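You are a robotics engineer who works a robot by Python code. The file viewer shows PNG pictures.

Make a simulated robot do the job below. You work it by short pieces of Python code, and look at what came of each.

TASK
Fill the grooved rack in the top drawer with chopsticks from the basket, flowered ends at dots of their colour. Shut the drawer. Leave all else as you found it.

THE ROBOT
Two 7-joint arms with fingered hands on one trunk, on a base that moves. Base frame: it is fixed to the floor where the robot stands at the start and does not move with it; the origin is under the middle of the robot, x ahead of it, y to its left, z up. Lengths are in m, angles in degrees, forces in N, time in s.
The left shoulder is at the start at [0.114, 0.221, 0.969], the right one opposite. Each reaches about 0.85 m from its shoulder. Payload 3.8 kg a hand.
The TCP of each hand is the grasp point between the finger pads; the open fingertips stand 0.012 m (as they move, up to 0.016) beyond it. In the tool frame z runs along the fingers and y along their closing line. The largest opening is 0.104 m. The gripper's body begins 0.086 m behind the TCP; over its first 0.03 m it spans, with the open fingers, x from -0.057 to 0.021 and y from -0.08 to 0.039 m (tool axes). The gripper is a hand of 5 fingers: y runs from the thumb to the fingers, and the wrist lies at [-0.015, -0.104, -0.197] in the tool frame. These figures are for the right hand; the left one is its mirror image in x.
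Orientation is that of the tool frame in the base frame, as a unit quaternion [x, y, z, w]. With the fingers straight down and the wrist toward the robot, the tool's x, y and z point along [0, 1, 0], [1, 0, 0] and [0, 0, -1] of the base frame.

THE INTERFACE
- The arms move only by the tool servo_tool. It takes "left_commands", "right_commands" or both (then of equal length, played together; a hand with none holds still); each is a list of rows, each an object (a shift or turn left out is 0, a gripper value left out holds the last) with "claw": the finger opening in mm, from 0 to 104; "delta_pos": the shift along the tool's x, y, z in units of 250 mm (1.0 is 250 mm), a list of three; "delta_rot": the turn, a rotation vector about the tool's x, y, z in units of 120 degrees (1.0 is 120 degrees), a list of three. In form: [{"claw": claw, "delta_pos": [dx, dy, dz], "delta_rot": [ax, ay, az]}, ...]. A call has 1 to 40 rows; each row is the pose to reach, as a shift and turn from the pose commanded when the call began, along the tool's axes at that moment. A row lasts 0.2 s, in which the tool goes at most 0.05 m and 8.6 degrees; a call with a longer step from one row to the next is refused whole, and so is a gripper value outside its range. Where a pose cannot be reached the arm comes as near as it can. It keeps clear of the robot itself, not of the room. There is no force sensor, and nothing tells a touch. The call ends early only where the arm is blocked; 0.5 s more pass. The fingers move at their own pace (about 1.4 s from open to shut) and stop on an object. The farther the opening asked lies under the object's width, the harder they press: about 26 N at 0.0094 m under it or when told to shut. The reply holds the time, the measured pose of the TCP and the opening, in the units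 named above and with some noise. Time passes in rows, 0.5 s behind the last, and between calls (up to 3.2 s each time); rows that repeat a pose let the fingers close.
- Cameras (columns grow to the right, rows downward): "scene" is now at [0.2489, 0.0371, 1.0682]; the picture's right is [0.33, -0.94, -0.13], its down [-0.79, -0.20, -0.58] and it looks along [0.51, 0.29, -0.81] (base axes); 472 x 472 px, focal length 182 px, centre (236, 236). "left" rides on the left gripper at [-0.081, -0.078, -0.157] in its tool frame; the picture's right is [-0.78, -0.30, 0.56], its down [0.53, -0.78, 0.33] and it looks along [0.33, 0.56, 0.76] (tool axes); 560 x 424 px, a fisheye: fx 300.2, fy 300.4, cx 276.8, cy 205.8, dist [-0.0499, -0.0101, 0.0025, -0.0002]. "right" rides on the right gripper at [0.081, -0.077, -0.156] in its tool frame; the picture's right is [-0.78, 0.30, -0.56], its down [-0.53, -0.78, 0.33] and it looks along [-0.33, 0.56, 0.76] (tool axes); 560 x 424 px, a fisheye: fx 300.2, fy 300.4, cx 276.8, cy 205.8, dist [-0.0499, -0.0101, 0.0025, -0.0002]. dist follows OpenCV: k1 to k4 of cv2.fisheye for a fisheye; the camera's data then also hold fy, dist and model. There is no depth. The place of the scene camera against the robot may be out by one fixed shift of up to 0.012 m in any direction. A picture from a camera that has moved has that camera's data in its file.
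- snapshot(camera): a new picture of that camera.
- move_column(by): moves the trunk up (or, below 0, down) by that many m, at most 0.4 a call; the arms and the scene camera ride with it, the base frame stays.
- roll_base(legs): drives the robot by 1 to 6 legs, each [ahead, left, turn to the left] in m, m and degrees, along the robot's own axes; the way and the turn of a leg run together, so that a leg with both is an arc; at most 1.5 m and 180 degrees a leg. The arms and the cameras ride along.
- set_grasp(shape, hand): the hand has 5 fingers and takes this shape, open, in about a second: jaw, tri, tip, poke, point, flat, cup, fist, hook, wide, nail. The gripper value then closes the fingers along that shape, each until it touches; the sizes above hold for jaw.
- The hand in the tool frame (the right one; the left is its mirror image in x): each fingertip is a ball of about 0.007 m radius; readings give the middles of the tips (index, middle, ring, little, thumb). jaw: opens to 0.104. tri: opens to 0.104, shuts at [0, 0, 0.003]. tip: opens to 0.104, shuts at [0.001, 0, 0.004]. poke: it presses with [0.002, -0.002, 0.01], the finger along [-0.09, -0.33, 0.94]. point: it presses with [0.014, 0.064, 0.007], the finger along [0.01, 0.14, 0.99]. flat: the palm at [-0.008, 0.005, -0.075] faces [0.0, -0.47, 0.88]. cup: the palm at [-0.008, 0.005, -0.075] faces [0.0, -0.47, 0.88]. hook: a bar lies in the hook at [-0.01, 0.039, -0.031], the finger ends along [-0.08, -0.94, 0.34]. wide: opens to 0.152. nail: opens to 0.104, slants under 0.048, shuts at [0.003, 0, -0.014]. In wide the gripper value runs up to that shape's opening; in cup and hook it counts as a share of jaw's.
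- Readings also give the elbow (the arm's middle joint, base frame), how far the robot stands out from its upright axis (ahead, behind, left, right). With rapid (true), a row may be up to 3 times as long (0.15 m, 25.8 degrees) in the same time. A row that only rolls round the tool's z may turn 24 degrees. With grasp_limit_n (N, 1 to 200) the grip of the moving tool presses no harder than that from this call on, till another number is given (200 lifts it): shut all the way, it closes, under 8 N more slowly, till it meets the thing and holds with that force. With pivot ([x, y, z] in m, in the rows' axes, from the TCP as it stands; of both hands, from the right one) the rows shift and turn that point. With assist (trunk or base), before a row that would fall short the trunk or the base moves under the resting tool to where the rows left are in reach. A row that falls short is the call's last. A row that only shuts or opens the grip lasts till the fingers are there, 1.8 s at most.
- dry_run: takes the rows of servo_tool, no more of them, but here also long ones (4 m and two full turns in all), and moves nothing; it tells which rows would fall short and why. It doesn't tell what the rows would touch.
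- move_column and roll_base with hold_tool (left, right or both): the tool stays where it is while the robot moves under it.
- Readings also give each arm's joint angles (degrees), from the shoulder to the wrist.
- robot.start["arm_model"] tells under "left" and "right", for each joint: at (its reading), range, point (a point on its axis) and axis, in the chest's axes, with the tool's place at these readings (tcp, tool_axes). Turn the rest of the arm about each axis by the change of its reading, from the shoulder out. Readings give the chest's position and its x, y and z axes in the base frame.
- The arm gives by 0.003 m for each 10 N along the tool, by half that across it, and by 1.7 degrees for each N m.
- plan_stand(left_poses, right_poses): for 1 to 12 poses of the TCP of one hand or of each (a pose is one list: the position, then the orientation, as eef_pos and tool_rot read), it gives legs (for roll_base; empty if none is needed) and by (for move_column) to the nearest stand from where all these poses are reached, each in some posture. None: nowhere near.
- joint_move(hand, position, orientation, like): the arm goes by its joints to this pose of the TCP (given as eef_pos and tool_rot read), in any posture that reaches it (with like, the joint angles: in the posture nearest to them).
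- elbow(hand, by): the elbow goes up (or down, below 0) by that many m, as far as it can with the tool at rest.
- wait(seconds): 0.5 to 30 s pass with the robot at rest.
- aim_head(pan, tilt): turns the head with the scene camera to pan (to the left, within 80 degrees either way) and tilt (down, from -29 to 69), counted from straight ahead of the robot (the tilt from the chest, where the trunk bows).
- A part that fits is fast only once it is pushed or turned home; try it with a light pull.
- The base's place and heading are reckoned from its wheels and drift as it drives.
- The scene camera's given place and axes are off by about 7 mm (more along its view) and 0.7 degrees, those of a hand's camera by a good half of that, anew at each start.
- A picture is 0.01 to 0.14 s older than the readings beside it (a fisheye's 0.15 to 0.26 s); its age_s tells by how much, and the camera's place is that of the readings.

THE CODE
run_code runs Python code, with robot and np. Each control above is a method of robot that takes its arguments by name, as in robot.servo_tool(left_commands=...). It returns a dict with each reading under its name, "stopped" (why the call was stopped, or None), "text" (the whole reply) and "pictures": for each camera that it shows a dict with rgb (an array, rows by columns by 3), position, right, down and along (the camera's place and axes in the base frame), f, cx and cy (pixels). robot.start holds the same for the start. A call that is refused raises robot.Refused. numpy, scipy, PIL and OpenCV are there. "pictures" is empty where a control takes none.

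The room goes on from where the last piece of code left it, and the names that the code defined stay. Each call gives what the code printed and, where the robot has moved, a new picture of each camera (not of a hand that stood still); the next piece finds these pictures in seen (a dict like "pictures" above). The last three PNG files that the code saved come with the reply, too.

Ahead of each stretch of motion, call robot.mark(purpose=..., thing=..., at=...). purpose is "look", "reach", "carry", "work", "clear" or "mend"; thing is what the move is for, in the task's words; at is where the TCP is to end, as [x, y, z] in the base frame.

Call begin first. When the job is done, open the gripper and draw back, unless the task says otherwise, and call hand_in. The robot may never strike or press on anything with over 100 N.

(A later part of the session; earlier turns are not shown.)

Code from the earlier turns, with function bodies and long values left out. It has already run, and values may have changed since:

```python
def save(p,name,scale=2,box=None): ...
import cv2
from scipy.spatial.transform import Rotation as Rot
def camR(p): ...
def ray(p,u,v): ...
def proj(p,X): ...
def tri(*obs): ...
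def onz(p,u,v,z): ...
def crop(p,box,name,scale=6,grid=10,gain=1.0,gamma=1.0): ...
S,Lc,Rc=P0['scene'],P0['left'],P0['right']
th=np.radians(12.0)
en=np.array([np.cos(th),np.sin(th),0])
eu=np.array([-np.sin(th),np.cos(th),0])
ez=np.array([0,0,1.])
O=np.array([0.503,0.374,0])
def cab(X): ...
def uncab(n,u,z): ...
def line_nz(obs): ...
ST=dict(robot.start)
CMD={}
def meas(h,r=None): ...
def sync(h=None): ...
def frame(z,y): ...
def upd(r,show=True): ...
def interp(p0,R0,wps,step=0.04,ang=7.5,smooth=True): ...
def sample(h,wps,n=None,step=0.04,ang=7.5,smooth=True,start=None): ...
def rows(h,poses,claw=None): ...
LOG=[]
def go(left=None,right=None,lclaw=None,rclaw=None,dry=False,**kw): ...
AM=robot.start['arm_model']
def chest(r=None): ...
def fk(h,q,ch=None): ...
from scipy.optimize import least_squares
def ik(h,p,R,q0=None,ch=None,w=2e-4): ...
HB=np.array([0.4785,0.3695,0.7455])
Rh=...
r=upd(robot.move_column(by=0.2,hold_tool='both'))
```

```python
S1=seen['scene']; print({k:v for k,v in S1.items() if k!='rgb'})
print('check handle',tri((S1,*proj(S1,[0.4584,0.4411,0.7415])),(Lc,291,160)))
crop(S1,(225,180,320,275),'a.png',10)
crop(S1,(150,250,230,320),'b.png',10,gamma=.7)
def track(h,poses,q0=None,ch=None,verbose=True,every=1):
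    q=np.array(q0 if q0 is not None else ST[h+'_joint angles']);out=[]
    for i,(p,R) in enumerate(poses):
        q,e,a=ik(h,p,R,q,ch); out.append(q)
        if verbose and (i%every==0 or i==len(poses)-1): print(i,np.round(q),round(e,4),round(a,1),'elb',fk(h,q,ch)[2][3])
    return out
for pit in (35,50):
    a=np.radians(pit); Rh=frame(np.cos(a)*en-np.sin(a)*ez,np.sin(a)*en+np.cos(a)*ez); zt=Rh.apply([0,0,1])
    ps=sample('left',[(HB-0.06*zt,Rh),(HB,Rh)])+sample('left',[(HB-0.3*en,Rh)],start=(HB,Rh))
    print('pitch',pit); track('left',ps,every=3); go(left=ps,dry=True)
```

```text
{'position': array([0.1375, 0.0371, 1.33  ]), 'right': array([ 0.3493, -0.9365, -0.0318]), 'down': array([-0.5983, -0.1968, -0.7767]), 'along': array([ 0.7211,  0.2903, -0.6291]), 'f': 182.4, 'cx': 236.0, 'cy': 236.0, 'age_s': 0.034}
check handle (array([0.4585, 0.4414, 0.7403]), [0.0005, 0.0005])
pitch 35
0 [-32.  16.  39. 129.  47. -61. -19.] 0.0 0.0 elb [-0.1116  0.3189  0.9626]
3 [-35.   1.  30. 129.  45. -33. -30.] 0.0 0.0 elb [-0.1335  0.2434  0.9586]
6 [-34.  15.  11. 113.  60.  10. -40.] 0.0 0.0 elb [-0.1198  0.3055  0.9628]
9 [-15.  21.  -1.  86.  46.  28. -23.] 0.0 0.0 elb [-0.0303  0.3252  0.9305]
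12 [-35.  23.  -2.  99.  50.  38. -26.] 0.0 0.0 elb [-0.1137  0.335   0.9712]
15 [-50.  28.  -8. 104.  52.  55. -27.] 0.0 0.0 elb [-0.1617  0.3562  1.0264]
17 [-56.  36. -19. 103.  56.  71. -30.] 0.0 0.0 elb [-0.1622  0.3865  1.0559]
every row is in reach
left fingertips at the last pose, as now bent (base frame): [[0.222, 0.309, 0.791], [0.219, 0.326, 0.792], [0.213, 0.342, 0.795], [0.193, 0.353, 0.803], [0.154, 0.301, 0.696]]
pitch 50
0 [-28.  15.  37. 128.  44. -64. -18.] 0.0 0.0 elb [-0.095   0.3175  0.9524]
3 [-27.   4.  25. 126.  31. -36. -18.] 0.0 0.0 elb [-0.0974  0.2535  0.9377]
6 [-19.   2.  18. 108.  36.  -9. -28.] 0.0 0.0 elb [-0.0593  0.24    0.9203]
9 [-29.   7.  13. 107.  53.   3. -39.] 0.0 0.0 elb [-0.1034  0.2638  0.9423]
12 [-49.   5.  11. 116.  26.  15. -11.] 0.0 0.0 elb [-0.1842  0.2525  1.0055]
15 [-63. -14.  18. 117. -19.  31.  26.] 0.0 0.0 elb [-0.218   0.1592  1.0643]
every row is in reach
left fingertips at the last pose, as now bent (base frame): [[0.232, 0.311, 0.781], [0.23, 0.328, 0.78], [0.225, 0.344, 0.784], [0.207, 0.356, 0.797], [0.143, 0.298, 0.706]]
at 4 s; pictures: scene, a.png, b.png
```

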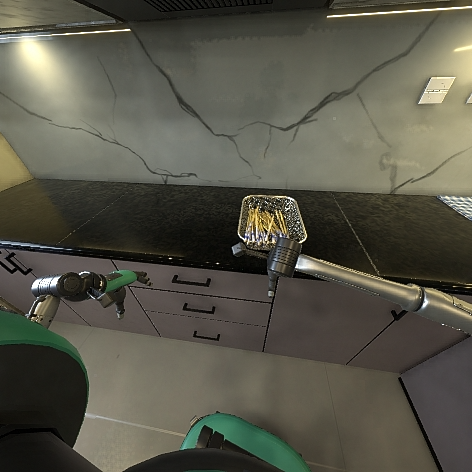

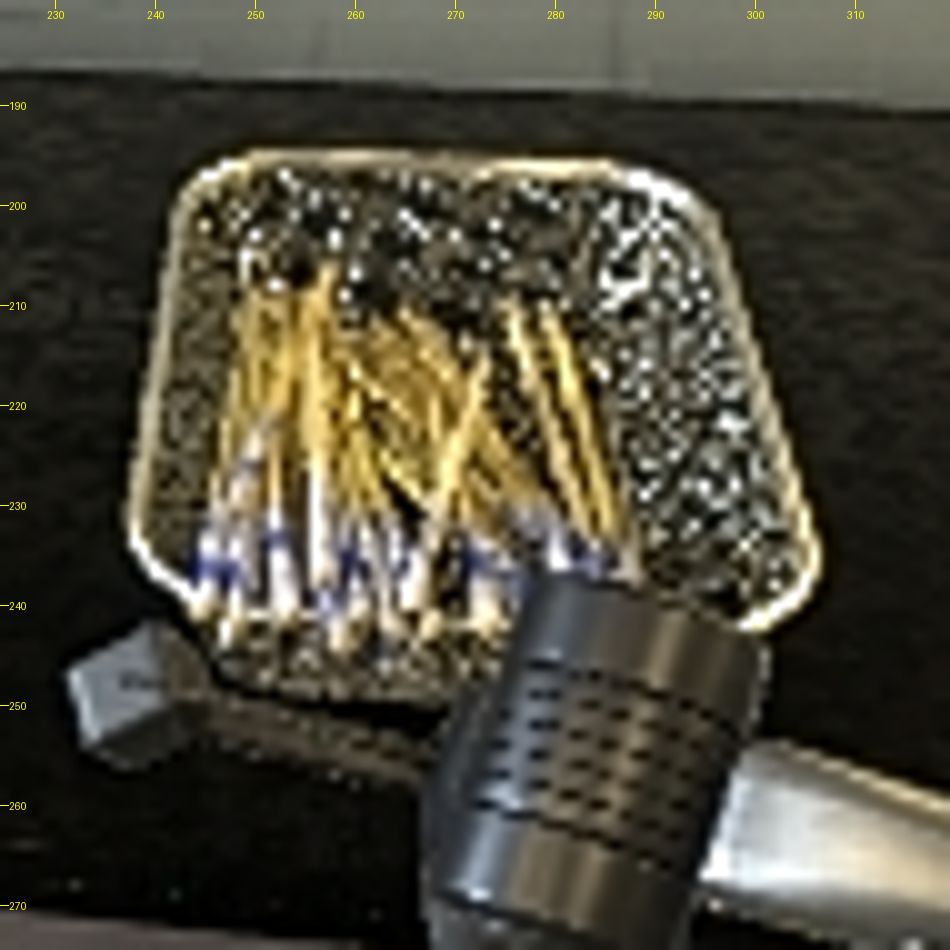

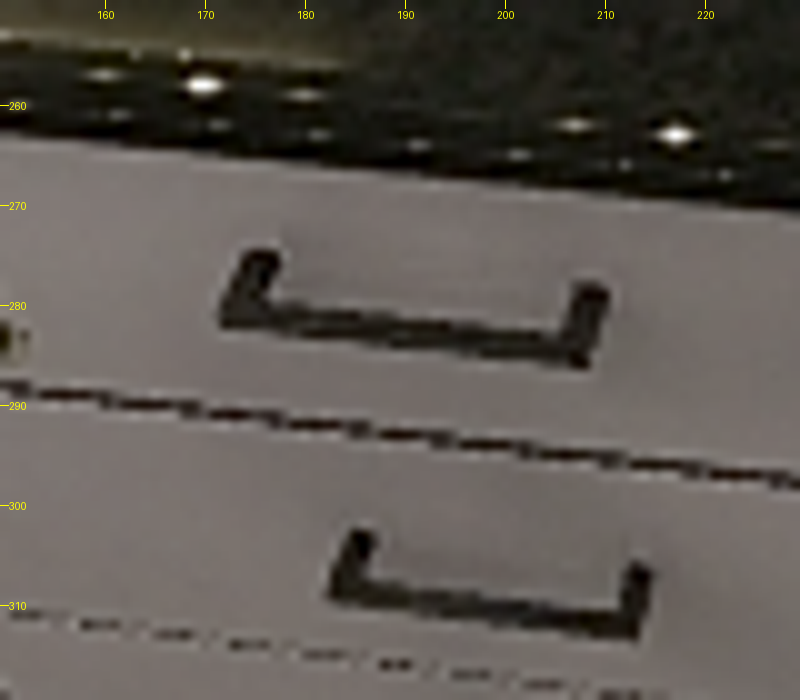

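```python
a=np.radians(35); Rh=frame(np.cos(a)*en-np.sin(a)*ez,np.sin(a)*en+np.cos(a)*ez); zt=Rh.apply([0,0,1])
HG=HB-0.01*eu
Rpk=frame(-ez,eu)
pr,Rr=CMD['right']
def yawR(R,d): return Rot.from_euler('z',d,degrees=True)*R
Rw=[(pr+[-0.04,-0.02,0.02],yawR(Rr,15)),(np.array([0.43,-0.03,0.96]),yawR(Rr,50)),(np.array([0.45,-0.06,1.02]),yawR(Rr,95))]
rp=sample('right',Rw); n=len(rp)
lp=sample('left',[(HG-0.06*zt,Rh)],n=n)
track('right',rp,every=3)
d=go(left=lp,right=rp,dry=True)
if 'every row is in reach' in d['text'] and 'short' not in d['text']:
    robot.mark(purpose="reach",thing="top drawer handle",at=list(lp[-1][0]))
    go(left=lp,right=rp,lclaw=36,rclaw=40)
```

```text
0 [  77.   23.  -90.  106. -144.   80. -100.] 0.0 0.0 elb [ 0.3025 -0.3059  1.11  ]
3 [  84.   38.  -92.  119. -134.   65. -120.] 0.0 0.0 elb [ 0.279  -0.3768  1.1485]
6 [  95.   49.  -97.  121. -110.   50. -153.] 0.0 0.0 elb [ 0.248  -0.4226  1.1947]
9 [ 129.   45. -128.  123.  -90.   30. -170.] 0.0042 11.2 elb [ 0.2304 -0.4102  1.3072]
12 [ 147.   37. -145.  127.  -99.   14. -170.] 0.0114 29.2 elb [ 0.2069 -0.3818  1.3724]
right hand would fall short: row 9, 10, 11, 12, 13 (row 9: joint 7 at its end (1 is at the shoulder); short by 0.006 m and 4.0 degrees; another posture of the arm reaches the last pose; with assist the robot looks for a place from which the rows are in reach)
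left fingertips at the last pose, as now bent (base frame): [[0.469, 0.351, 0.827], [0.467, 0.368, 0.827], [0.461, 0.384, 0.83], [0.441, 0.395, 0.838], [0.402, 0.343, 0.731]]
right fingertips at the last pose, as now bent (base frame): [[0.439, -0.003, 1.019], [0.456, -0.001, 1.018], [0.473, 0.001, 1.022], [0.488, 0.0, 1.041], [0.455, -0.119, 1.02]]
at 4 s; pictures: scene
```

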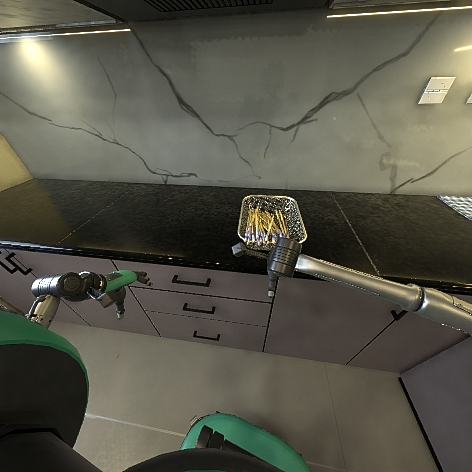

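```python
Rw=[(pr+[-0.035,-0.02,0.02],yawR(Rr,15)),(np.array([0.44,-0.06,0.97]),yawR(Rr,50))]
lp=sample('left',[(HG-0.06*zt,Rh)]); n=len(lp)
rp=sample('right',Rw,n=n)
d=go(left=lp,right=rp,dry=True)
if 'every row is in reach' in d['text'] and 'short' not in d['text']:
    robot.mark(purpose="reach",thing="top drawer handle",at=list(lp[-1][0]))
    go(left=lp,right=rp,lclaw=36)
```

```text
every row is in reach
left fingertips at the last pose, as now bent (base frame): [[0.469, 0.351, 0.827], [0.467, 0.368, 0.827], [0.461, 0.384, 0.83], [0.441, 0.395, 0.838], [0.402, 0.343, 0.731]]
right fingertips at the last pose, as now bent (base frame): [[0.473, -0.012, 0.969], [0.487, -0.022, 0.968], [0.5, -0.033, 0.972], [0.51, -0.044, 0.991], [0.402, -0.106, 0.97]]
t 5.7 stopped None
  left [0.4308, 0.3492, 0.781] [0.557, 0.69, 0.359, 0.291] gap 0.0351 q [-26.6, 15.2, 4.8, 101.1, 42.8, 23.9, -24.6] elb [-0.0864, 0.2981, 0.9469]
  right [0.4405, -0.0585, 0.9716] [0.34, 0.94, 0.0, 0.003] gap 0.1038 q [86.1, 53.8, -85.9, 121.2, -108.9, 54.8, -159.0] elb [0.2286, -0.4387, 1.1723]
  err left [-1.704  -0.2998  1.0854] 0.17
  err right [0.5 1.5 1.6] 0.49
at 6 s; pictures: scene, right, left
```

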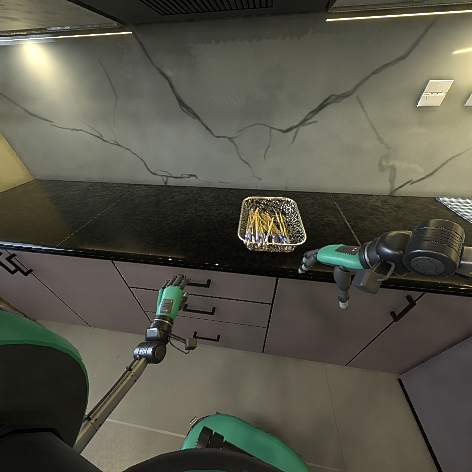

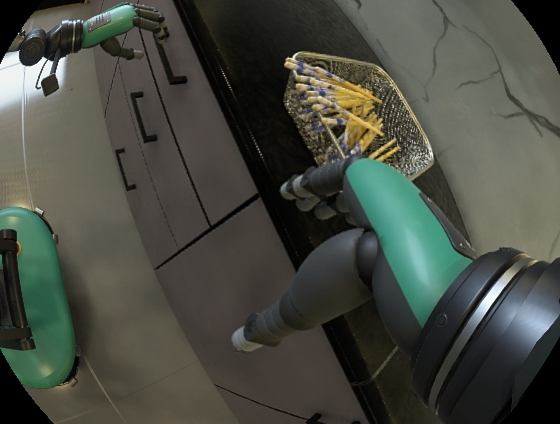

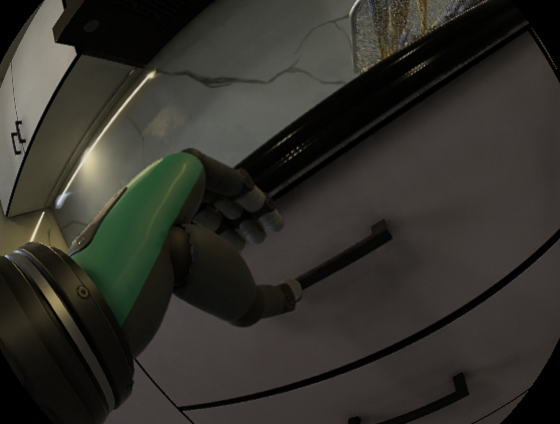

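```python
L2,R2,S2=seen['left'],seen['right'],seen['scene']
def overlay(p,pts,box,name,scale=5,gamma=1,lines=None,grid=10):
    from PIL import ImageDraw
    im=crop(p,box,name,scale,grid,gamma=gamma); d=ImageDraw.Draw(im)
    T=lambda X:(np.atleast_2d(proj(p,np.array(X)))-np.array(box[:2])+.5)*scale
    if len(pts):
        for i,(x,y) in enumerate(T(pts)):
            d.ellipse([x-3,y-3,x+3,y+3],outline=(255,0,0)); d.text((x+5,y-5),str(i),fill=(255,80,80))
    for l in lines or []:
        a,b=np.array(l[0]),np.array(l[1]); d.line([tuple(t) for t in T([a+(b-a)*s for s in np.linspace(0,1,20)])],fill=(0,255,0))
    im.save(name)
hp=[[0.4584,0.4411,0.7415],[0.4883,0.2945,0.7411],[0.4887,0.4476,0.7506],[0.5194,0.3011,0.7498],HG]
overlay(L2,hp,(230,180,430,330),'a.png',5,.5)
overlay(R2,hp,(110,0,230,120),'b.png',8,.6)
crop(R2,(270,35,440,185),'c.png',7)
print(ST['left_fingertips'])
```

```text
[[-0.0059, 0.0248, 0.0034], [0.0113, 0.0252, 0.0042], [0.0275, 0.026, -0.0004], [0.0428, 0.0271, -0.0126], [-0.0012, -0.026, 0.0033]]
at 6 s; pictures: a.png, b.png, c.png
```

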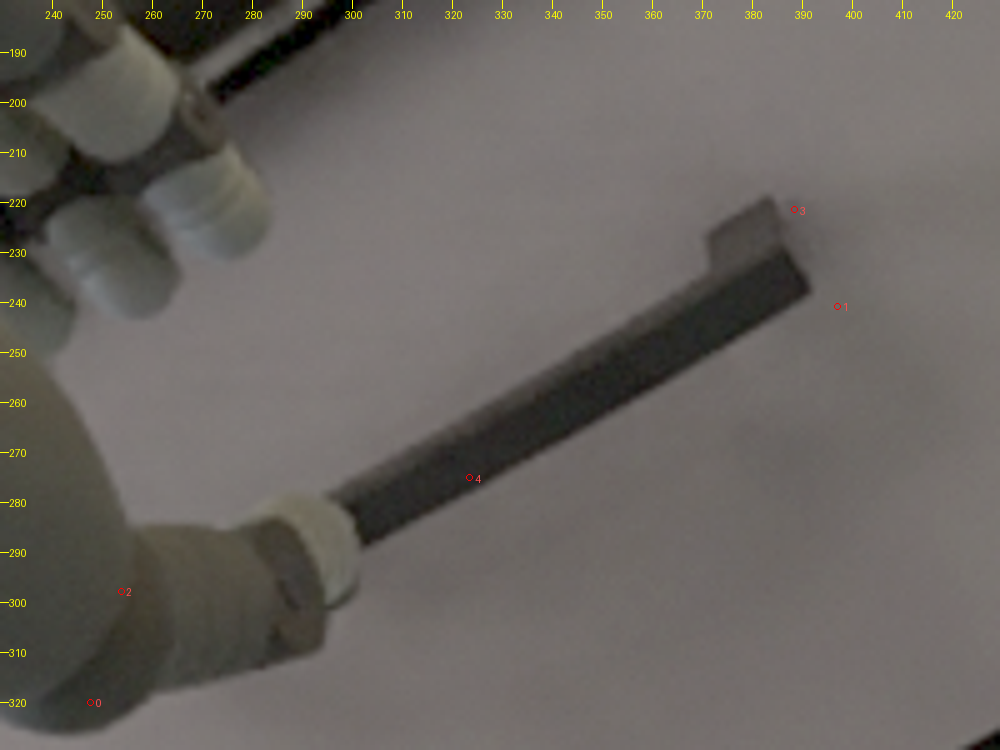

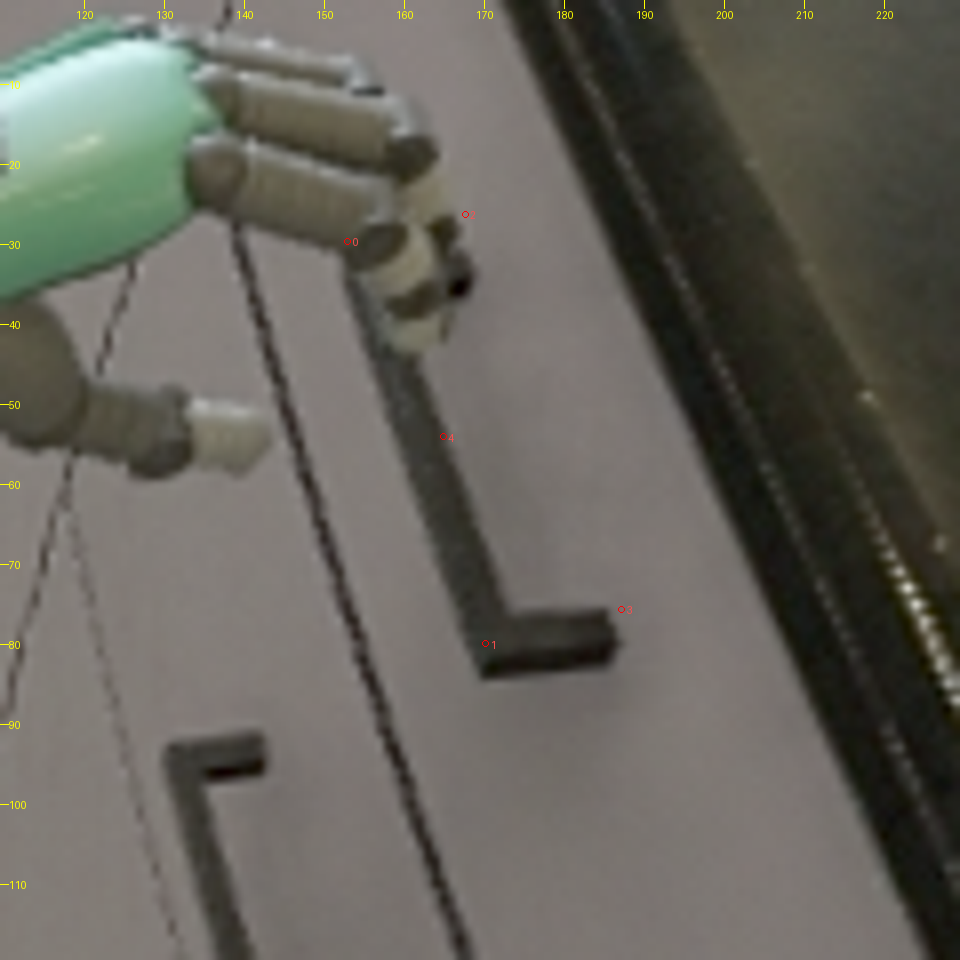

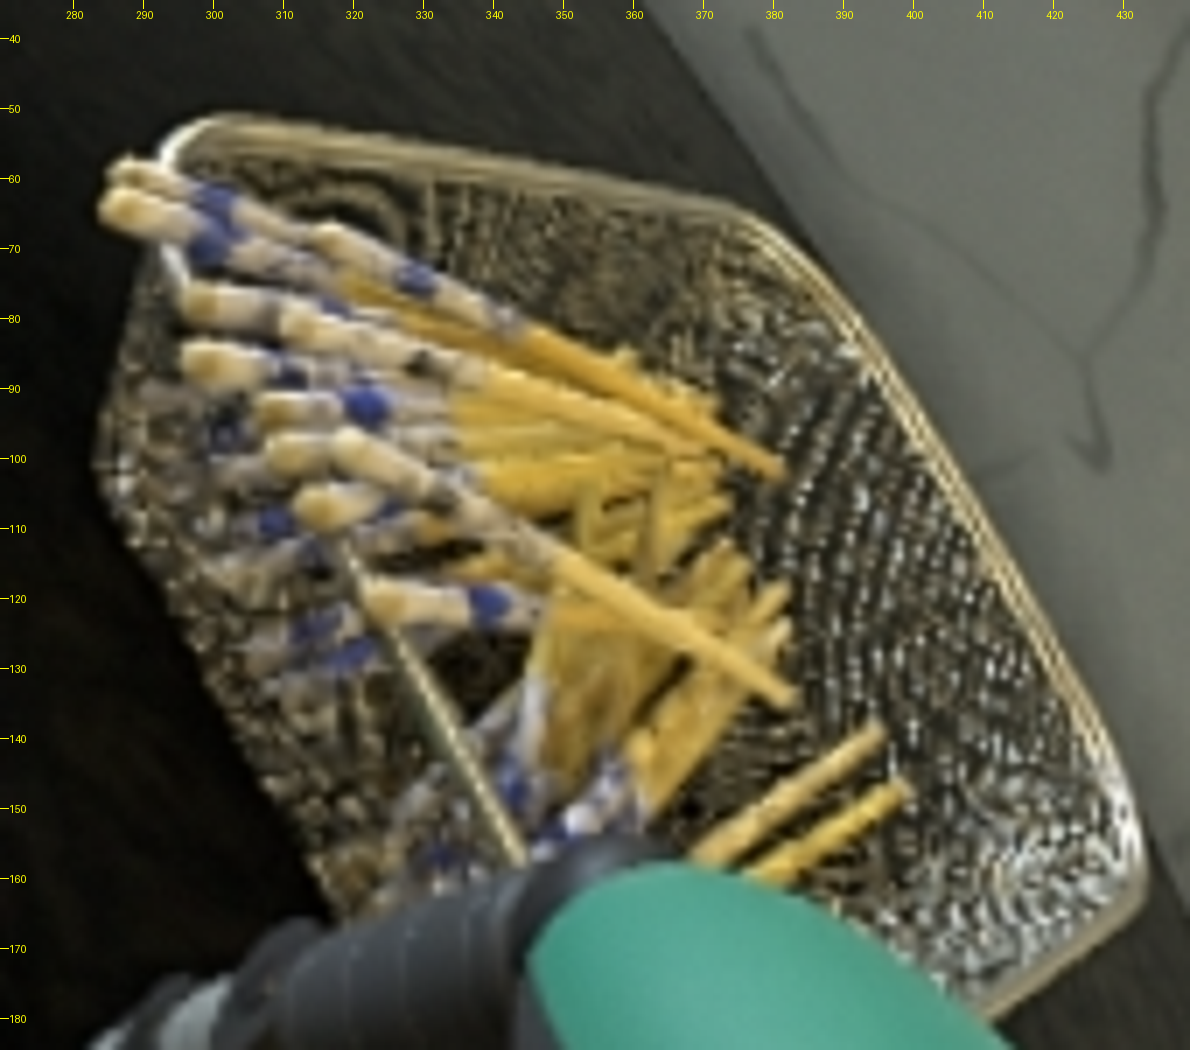

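```python
print(tri((L2,391.5,237.5),(Lc,381.5,73)),tri((L2,383.5,219),(Lc,361,58.7)),tri((L2,386.5,229),(Lc,379,68)))
print(tri((L2,391.5,237.5),(Lc,381.5,73),(R2,169.7,84),(Rc,25,171),(S,188.3,215)))
p,R=meas('left'); tips=p+R.apply(ST['left_fingertips']); print(proj(L2,tips), proj(R2,tips))
overlay(L2,tips,(200,180,330,330),'a.png',7,.5)
```

```text
(array([0.482 , 0.2957, 0.7469]), [0.0007, 0.0007]) (array([0.5131, 0.3023, 0.755 ]), [0.0004, 0.0004]) (array([0.4829, 0.2956, 0.7543]), [0.0004, 0.0004])
(array([0.4884, 0.2921, 0.7404]), [0.007, 0.0021, 0.0053, 0.0058, 0.0028])
[[280.2243 226.8525]
 [261.5005 239.1341]
 [240.2448 247.6087]
 [213.4281 252.3367]
 [299.1317 298.1219]] [[158.2641  36.2574]
 [156.6266  30.5245]
 [153.7018  24.0676]
 [148.7613  16.3284]
 [136.2424  52.1605]]
at 6 s; pictures: a.png
```

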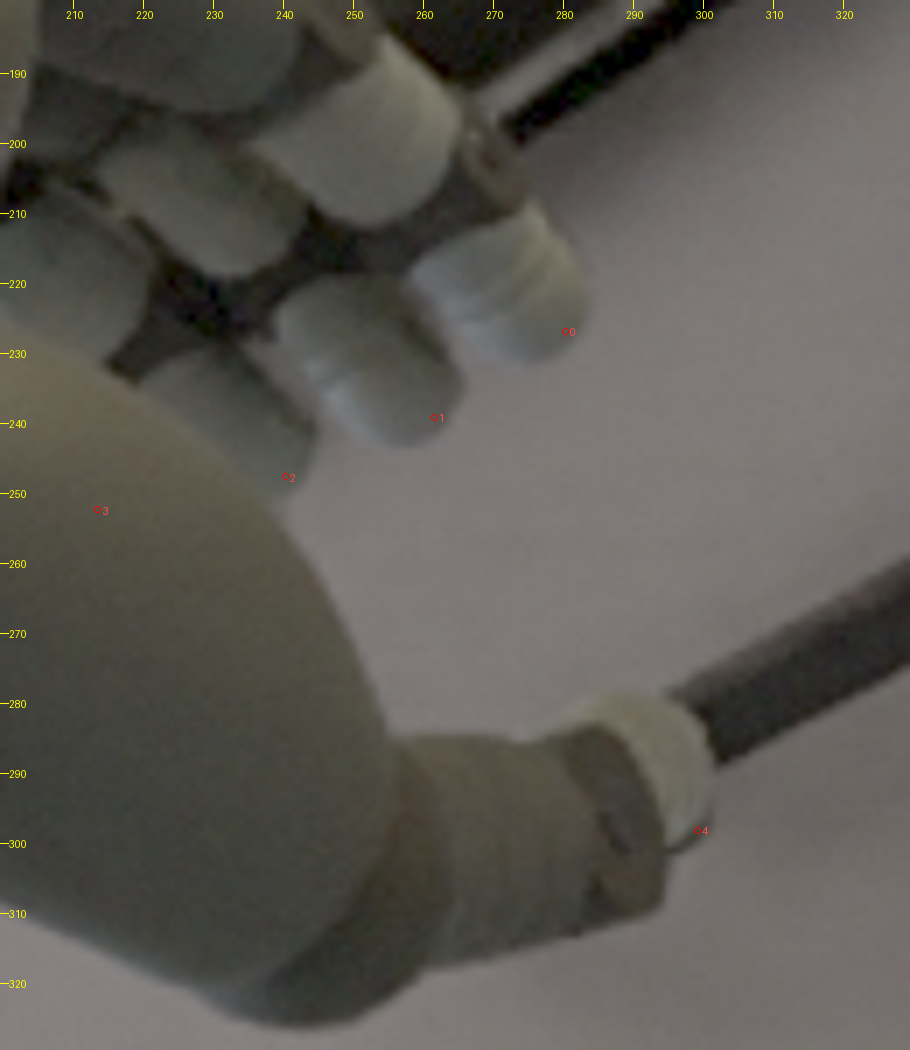

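```python
VIEWS={'S0':('scene',S),'L0':('left',Lc),'R0':('right',Rc),'S1':('scene',S1),'S2':('scene',S2),'L2':('left',L2),'R2':('right',R2)}
STS={'0':dict(robot.start),'2':dict(ST)}
robot.mark(purpose="reach",thing="top drawer handle",at=list(HG))
lp=sample('left',[(HG,Rh)],step=0.02)
r=go(left=lp+[lp[-1]],lclaw=[33]*len(lp)+[0])
print(ST['left_fingertips'])
if not r['stopped'] and 0.004<ST['left_finger_gap']<0.02:
    robot.mark(purpose="work",thing="top drawer",at=list(HG-0.26*en))
    ds=[0.005,0.015,0.03,0.055,0.08,0.105,0.13,0.155,0.18,0.205,0.225,0.242,0.254,0.26]
    r=go(left=[(HG-d*en,Rh) for d in ds])
```

```text
t 8.6 stopped None
  left [0.4805, 0.3614, 0.7427] [0.559, 0.689, 0.36, 0.289] gap 0.0028 q [-14.1, 17.9, 0.0, 84.9, 41.0, 27.8, -20.7] elb [-0.0275, 0.311, 0.9281]
  right [0.4414, -0.0576, 0.9722] [0.341, 0.94, 0.0, 0.002] gap 0.1038 q [86.1, 53.7, -85.9, 121.2, -108.9, 54.9, -158.9] elb [0.2292, -0.4374, 1.1735]
  err left [-0.0791  1.6815 -2.8   ] 0.24
[[-0.0061, 0.0022, 0.0022], [0.0106, 0.001, 0.0016], [0.0285, 0.0036, 0.0004], [0.0425, 0.0051, -0.0122], [-0.0014, -0.0086, 0.0019]]
at 9 s; pictures: scene, left
```

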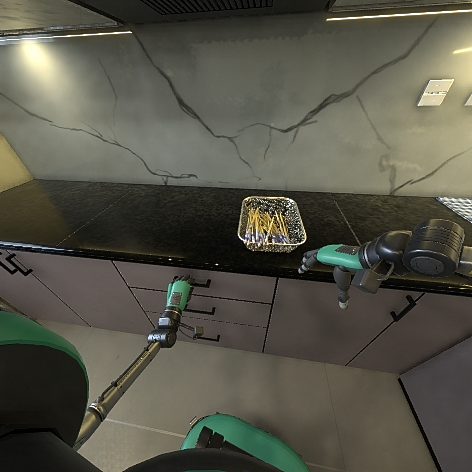

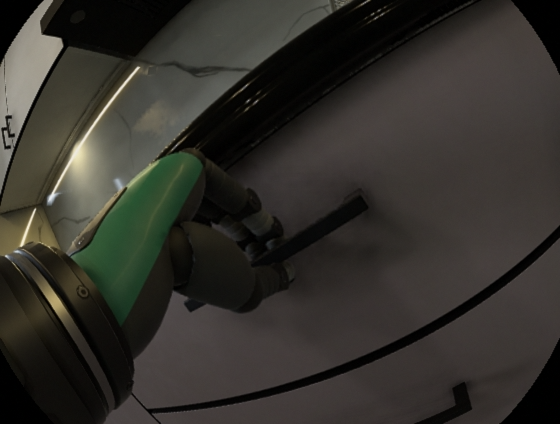

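```python
VIEWS['L3']=('left',seen['left'])
crop(seen['left'],(170,150,390,330),'a.png',5,gamma=.45)
robot.mark(purpose="work",thing="top drawer",at=list(HG-0.26*en))
ds=[0.005,0.015,0.03,0.055,0.08,0.105,0.13,0.155,0.18,0.205,0.225,0.242,0.254,0.26]
r=go(left=[(HG-d*en,Rh) for d in ds])
```

```text
t 11.9 stopped None
  left [0.2285, 0.3064, 0.742] [0.558, 0.687, 0.363, 0.291] gap 0.0018 q [-54.0, 15.7, -2.4, 102.4, 34.4, 52.9, -17.5] elb [-0.1892, 0.3014, 1.0301]
  right [0.4407, -0.0576, 0.9713] [0.342, 0.94, -0.002, 0.001] gap 0.1038 q [86.3, 53.6, -85.8, 121.1, -108.6, 55.2, -158.9] elb [0.2306, -0.4404, 1.1715]
  err left [ 2.2393  0.7385 -3.5   ] 0.55
at 12 s; pictures: scene, left, a.png
```

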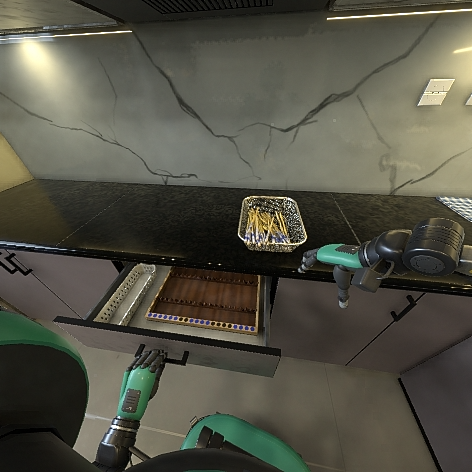

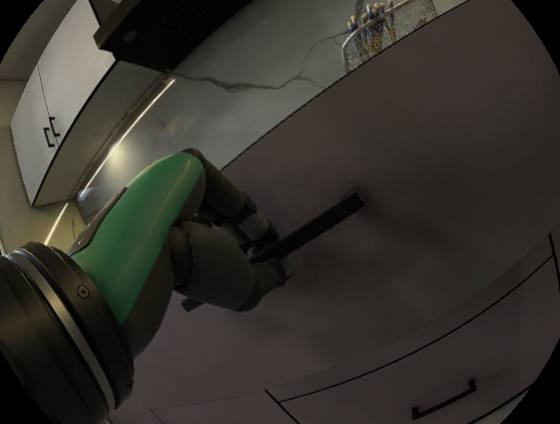

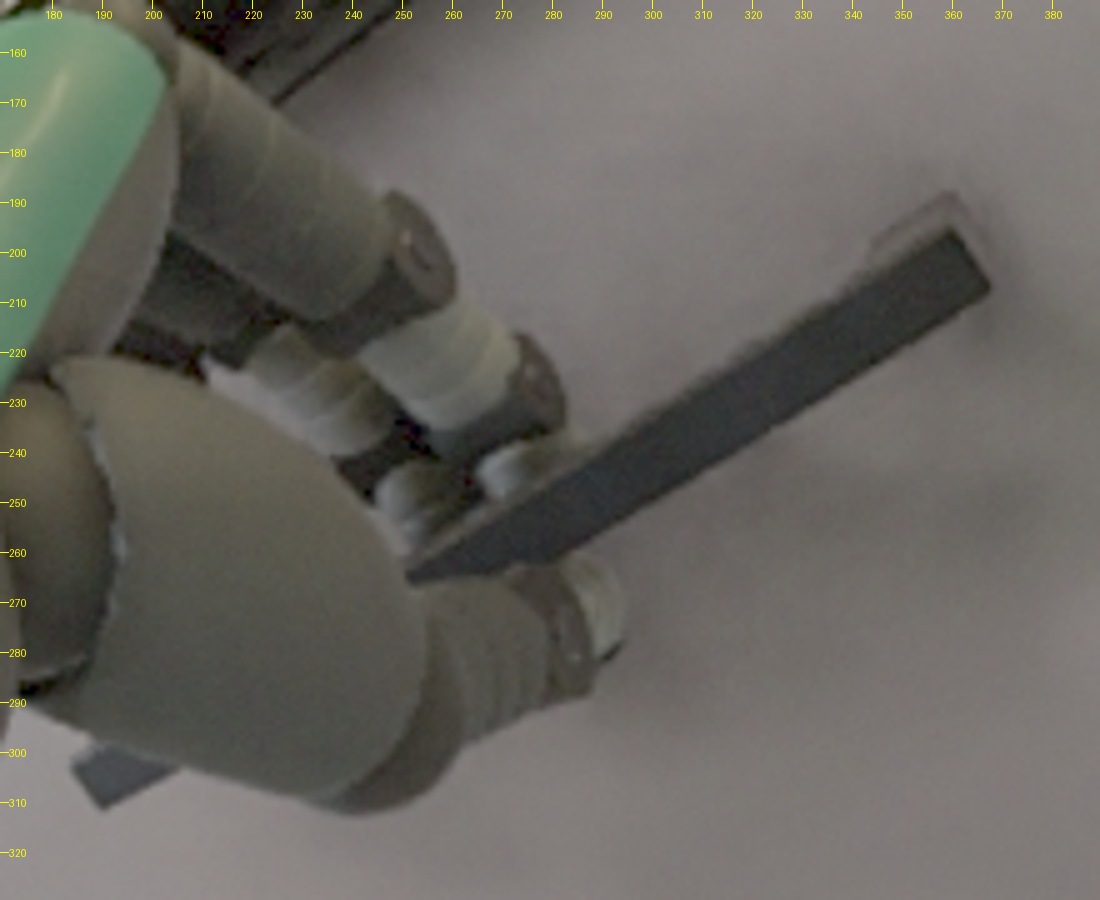

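```python
S4=seen['scene']; L4=seen['left']
R4=robot.snapshot(camera='right')['pictures']['right']
VIEWS.update(S4=('scene',S4),L4=('left',L4),R4=('right',R4))
def avg(cam,n=6):
    ps=[robot.snapshot(camera=cam)['pictures'][cam] for i in range(n)]
    p=dict(ps[-1]); p['rgb']=np.mean([x['rgb'].astype(float) for x in ps],0).round().astype(np.uint8)
    for k in('position','right','down','along'): p[k]=np.mean([x[k] for x in ps],0)
    return p
S4=avg('scene');R4=avg('right')
crop(S4,(135,255,285,350),'a.png',9,gamma=.7)
crop(R4,(60,20,280,280),'b.png',5,gamma=.7)
```

```text
at 12 s; pictures: a.png, b.png
```

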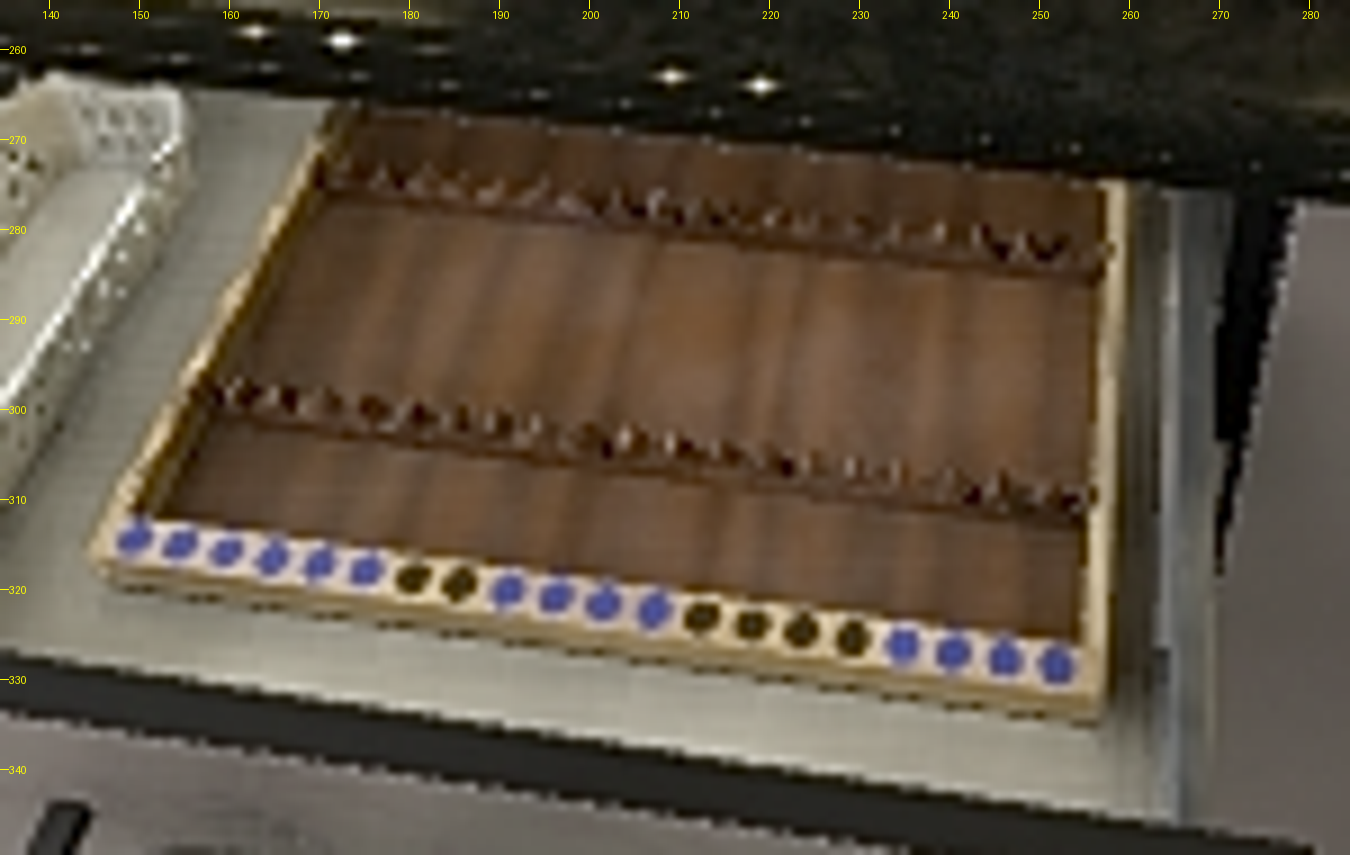

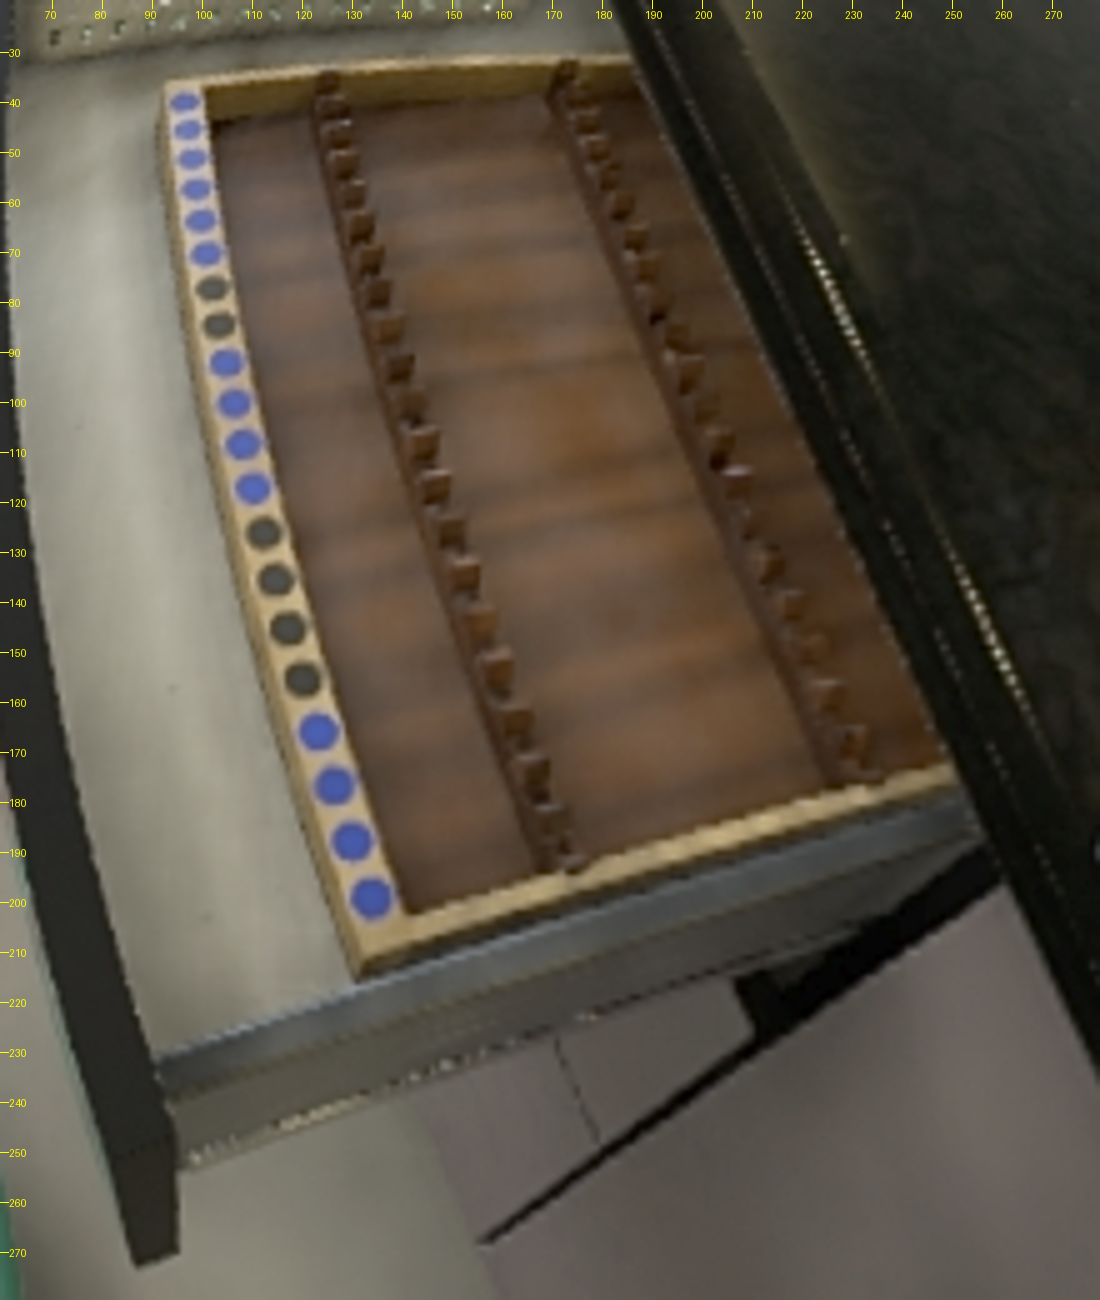

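```python
from scipy import ndimage as ndi
def refine_dot(p,u,v,r=2.2,it=4):
    a=p['rgb'].astype(float); red=a[...,0]
    for i in range(it):
        y,x=np.mgrid[int(v)-7:int(v)+9,int(u)-7:int(u)+9]; d=np.hypot(x-u,y-v); sub=red[y,x]
        m=d<r; w=np.clip(np.percentile(sub[d<r+1],85)-sub,0,None)*np.clip(r+.5-d,0,1)
        u,v=(w*x).sum()/w.sum(),(w*y).sum()/w.sum()
    return u,v
sd=[(134,540),(180,545),(226,552),(272,558),(319,564),(366,571),(413,578),(460,584),(508,591),(555,597),(603,604),(654,611),(703,617),(752,625),(801,631),(852,638),(903,646),(953,653),(1005,659),(1057,666)]
sd=[(135+x/9-.5,255+y/9-.5) for x,y in sd]
rd=[(184,102),(188,130),(192,159),(196,189),(201,221),(206,254),(213,289),(219,325),(227,363),(234,403),(243,444),(253,488),(264,533),(275,580),(288,629),(302,679),(318,732),(334,786),(352,841),(371,899)]
rd=[(60+x/5-.5,20+y/5-.5) for x,y in rd]
D=np.array([tri((S4,*a),(R4,*b))[0] for a,b in zip(sd,rd)]); print(cab(D))
for nm,a,b in [('bar1 L',(157.5,297),(125,35)),('bar1 R',(255.5,309),(174,191.5)),('bar2 L',(171.5,272),(172.5,32.5)),('bar2 R',(257.5,282),(233.5,174.5)),('front top corner R',(278.5,349),(84,252))]:
    X,e=tri((S4,*a),(R4,*b)); print(nm,cab(X),e)
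crop(S4,(40,250,300,400),'a.png',5,gamma=.7)
crop(R4,(270,35,440,185),'b.png',7)
```

```text
[[-0.1328  0.146   0.6695]
 [-0.1324  0.1251  0.6696]
 [-0.1327  0.104   0.6699]
 [-0.133   0.0829  0.6707]
 [-0.1331  0.0618  0.6711]
 [-0.1337  0.0405  0.672 ]
 [-0.1334  0.0202  0.6713]
 [-0.1337 -0.0006  0.6721]
 [-0.1338 -0.0213  0.6721]
 [-0.134  -0.0416  0.6722]
 [-0.1342 -0.062   0.6724]
 [-0.1348 -0.0838  0.6739]
 [-0.1348 -0.1043  0.6742]
 [-0.1352 -0.1246  0.6742]
 [-0.135  -0.1447  0.6738]
 [-0.1355 -0.1656  0.6751]
 [-0.1354 -0.1861  0.6743]
 [-0.1355 -0.2062  0.6739]
 [-0.1358 -0.2269  0.6754]
 [-0.1359 -0.2475  0.6754]]
bar1 L [-0.0599  0.1494  0.6723] [0.005, 0.005]
bar1 R [-0.0614 -0.2547  0.6736] [0.0059, 0.0059]
bar2 L [0.0635 0.1411 0.6812] [0.0072, 0.0072]
bar2 R [ 0.0733 -0.2536  0.6632] [0.0049, 0.0049]
front top corner R [-0.2457 -0.3237  0.8215] [0.0103, 0.0103]
at 12 s; pictures: a.png, b.png
```

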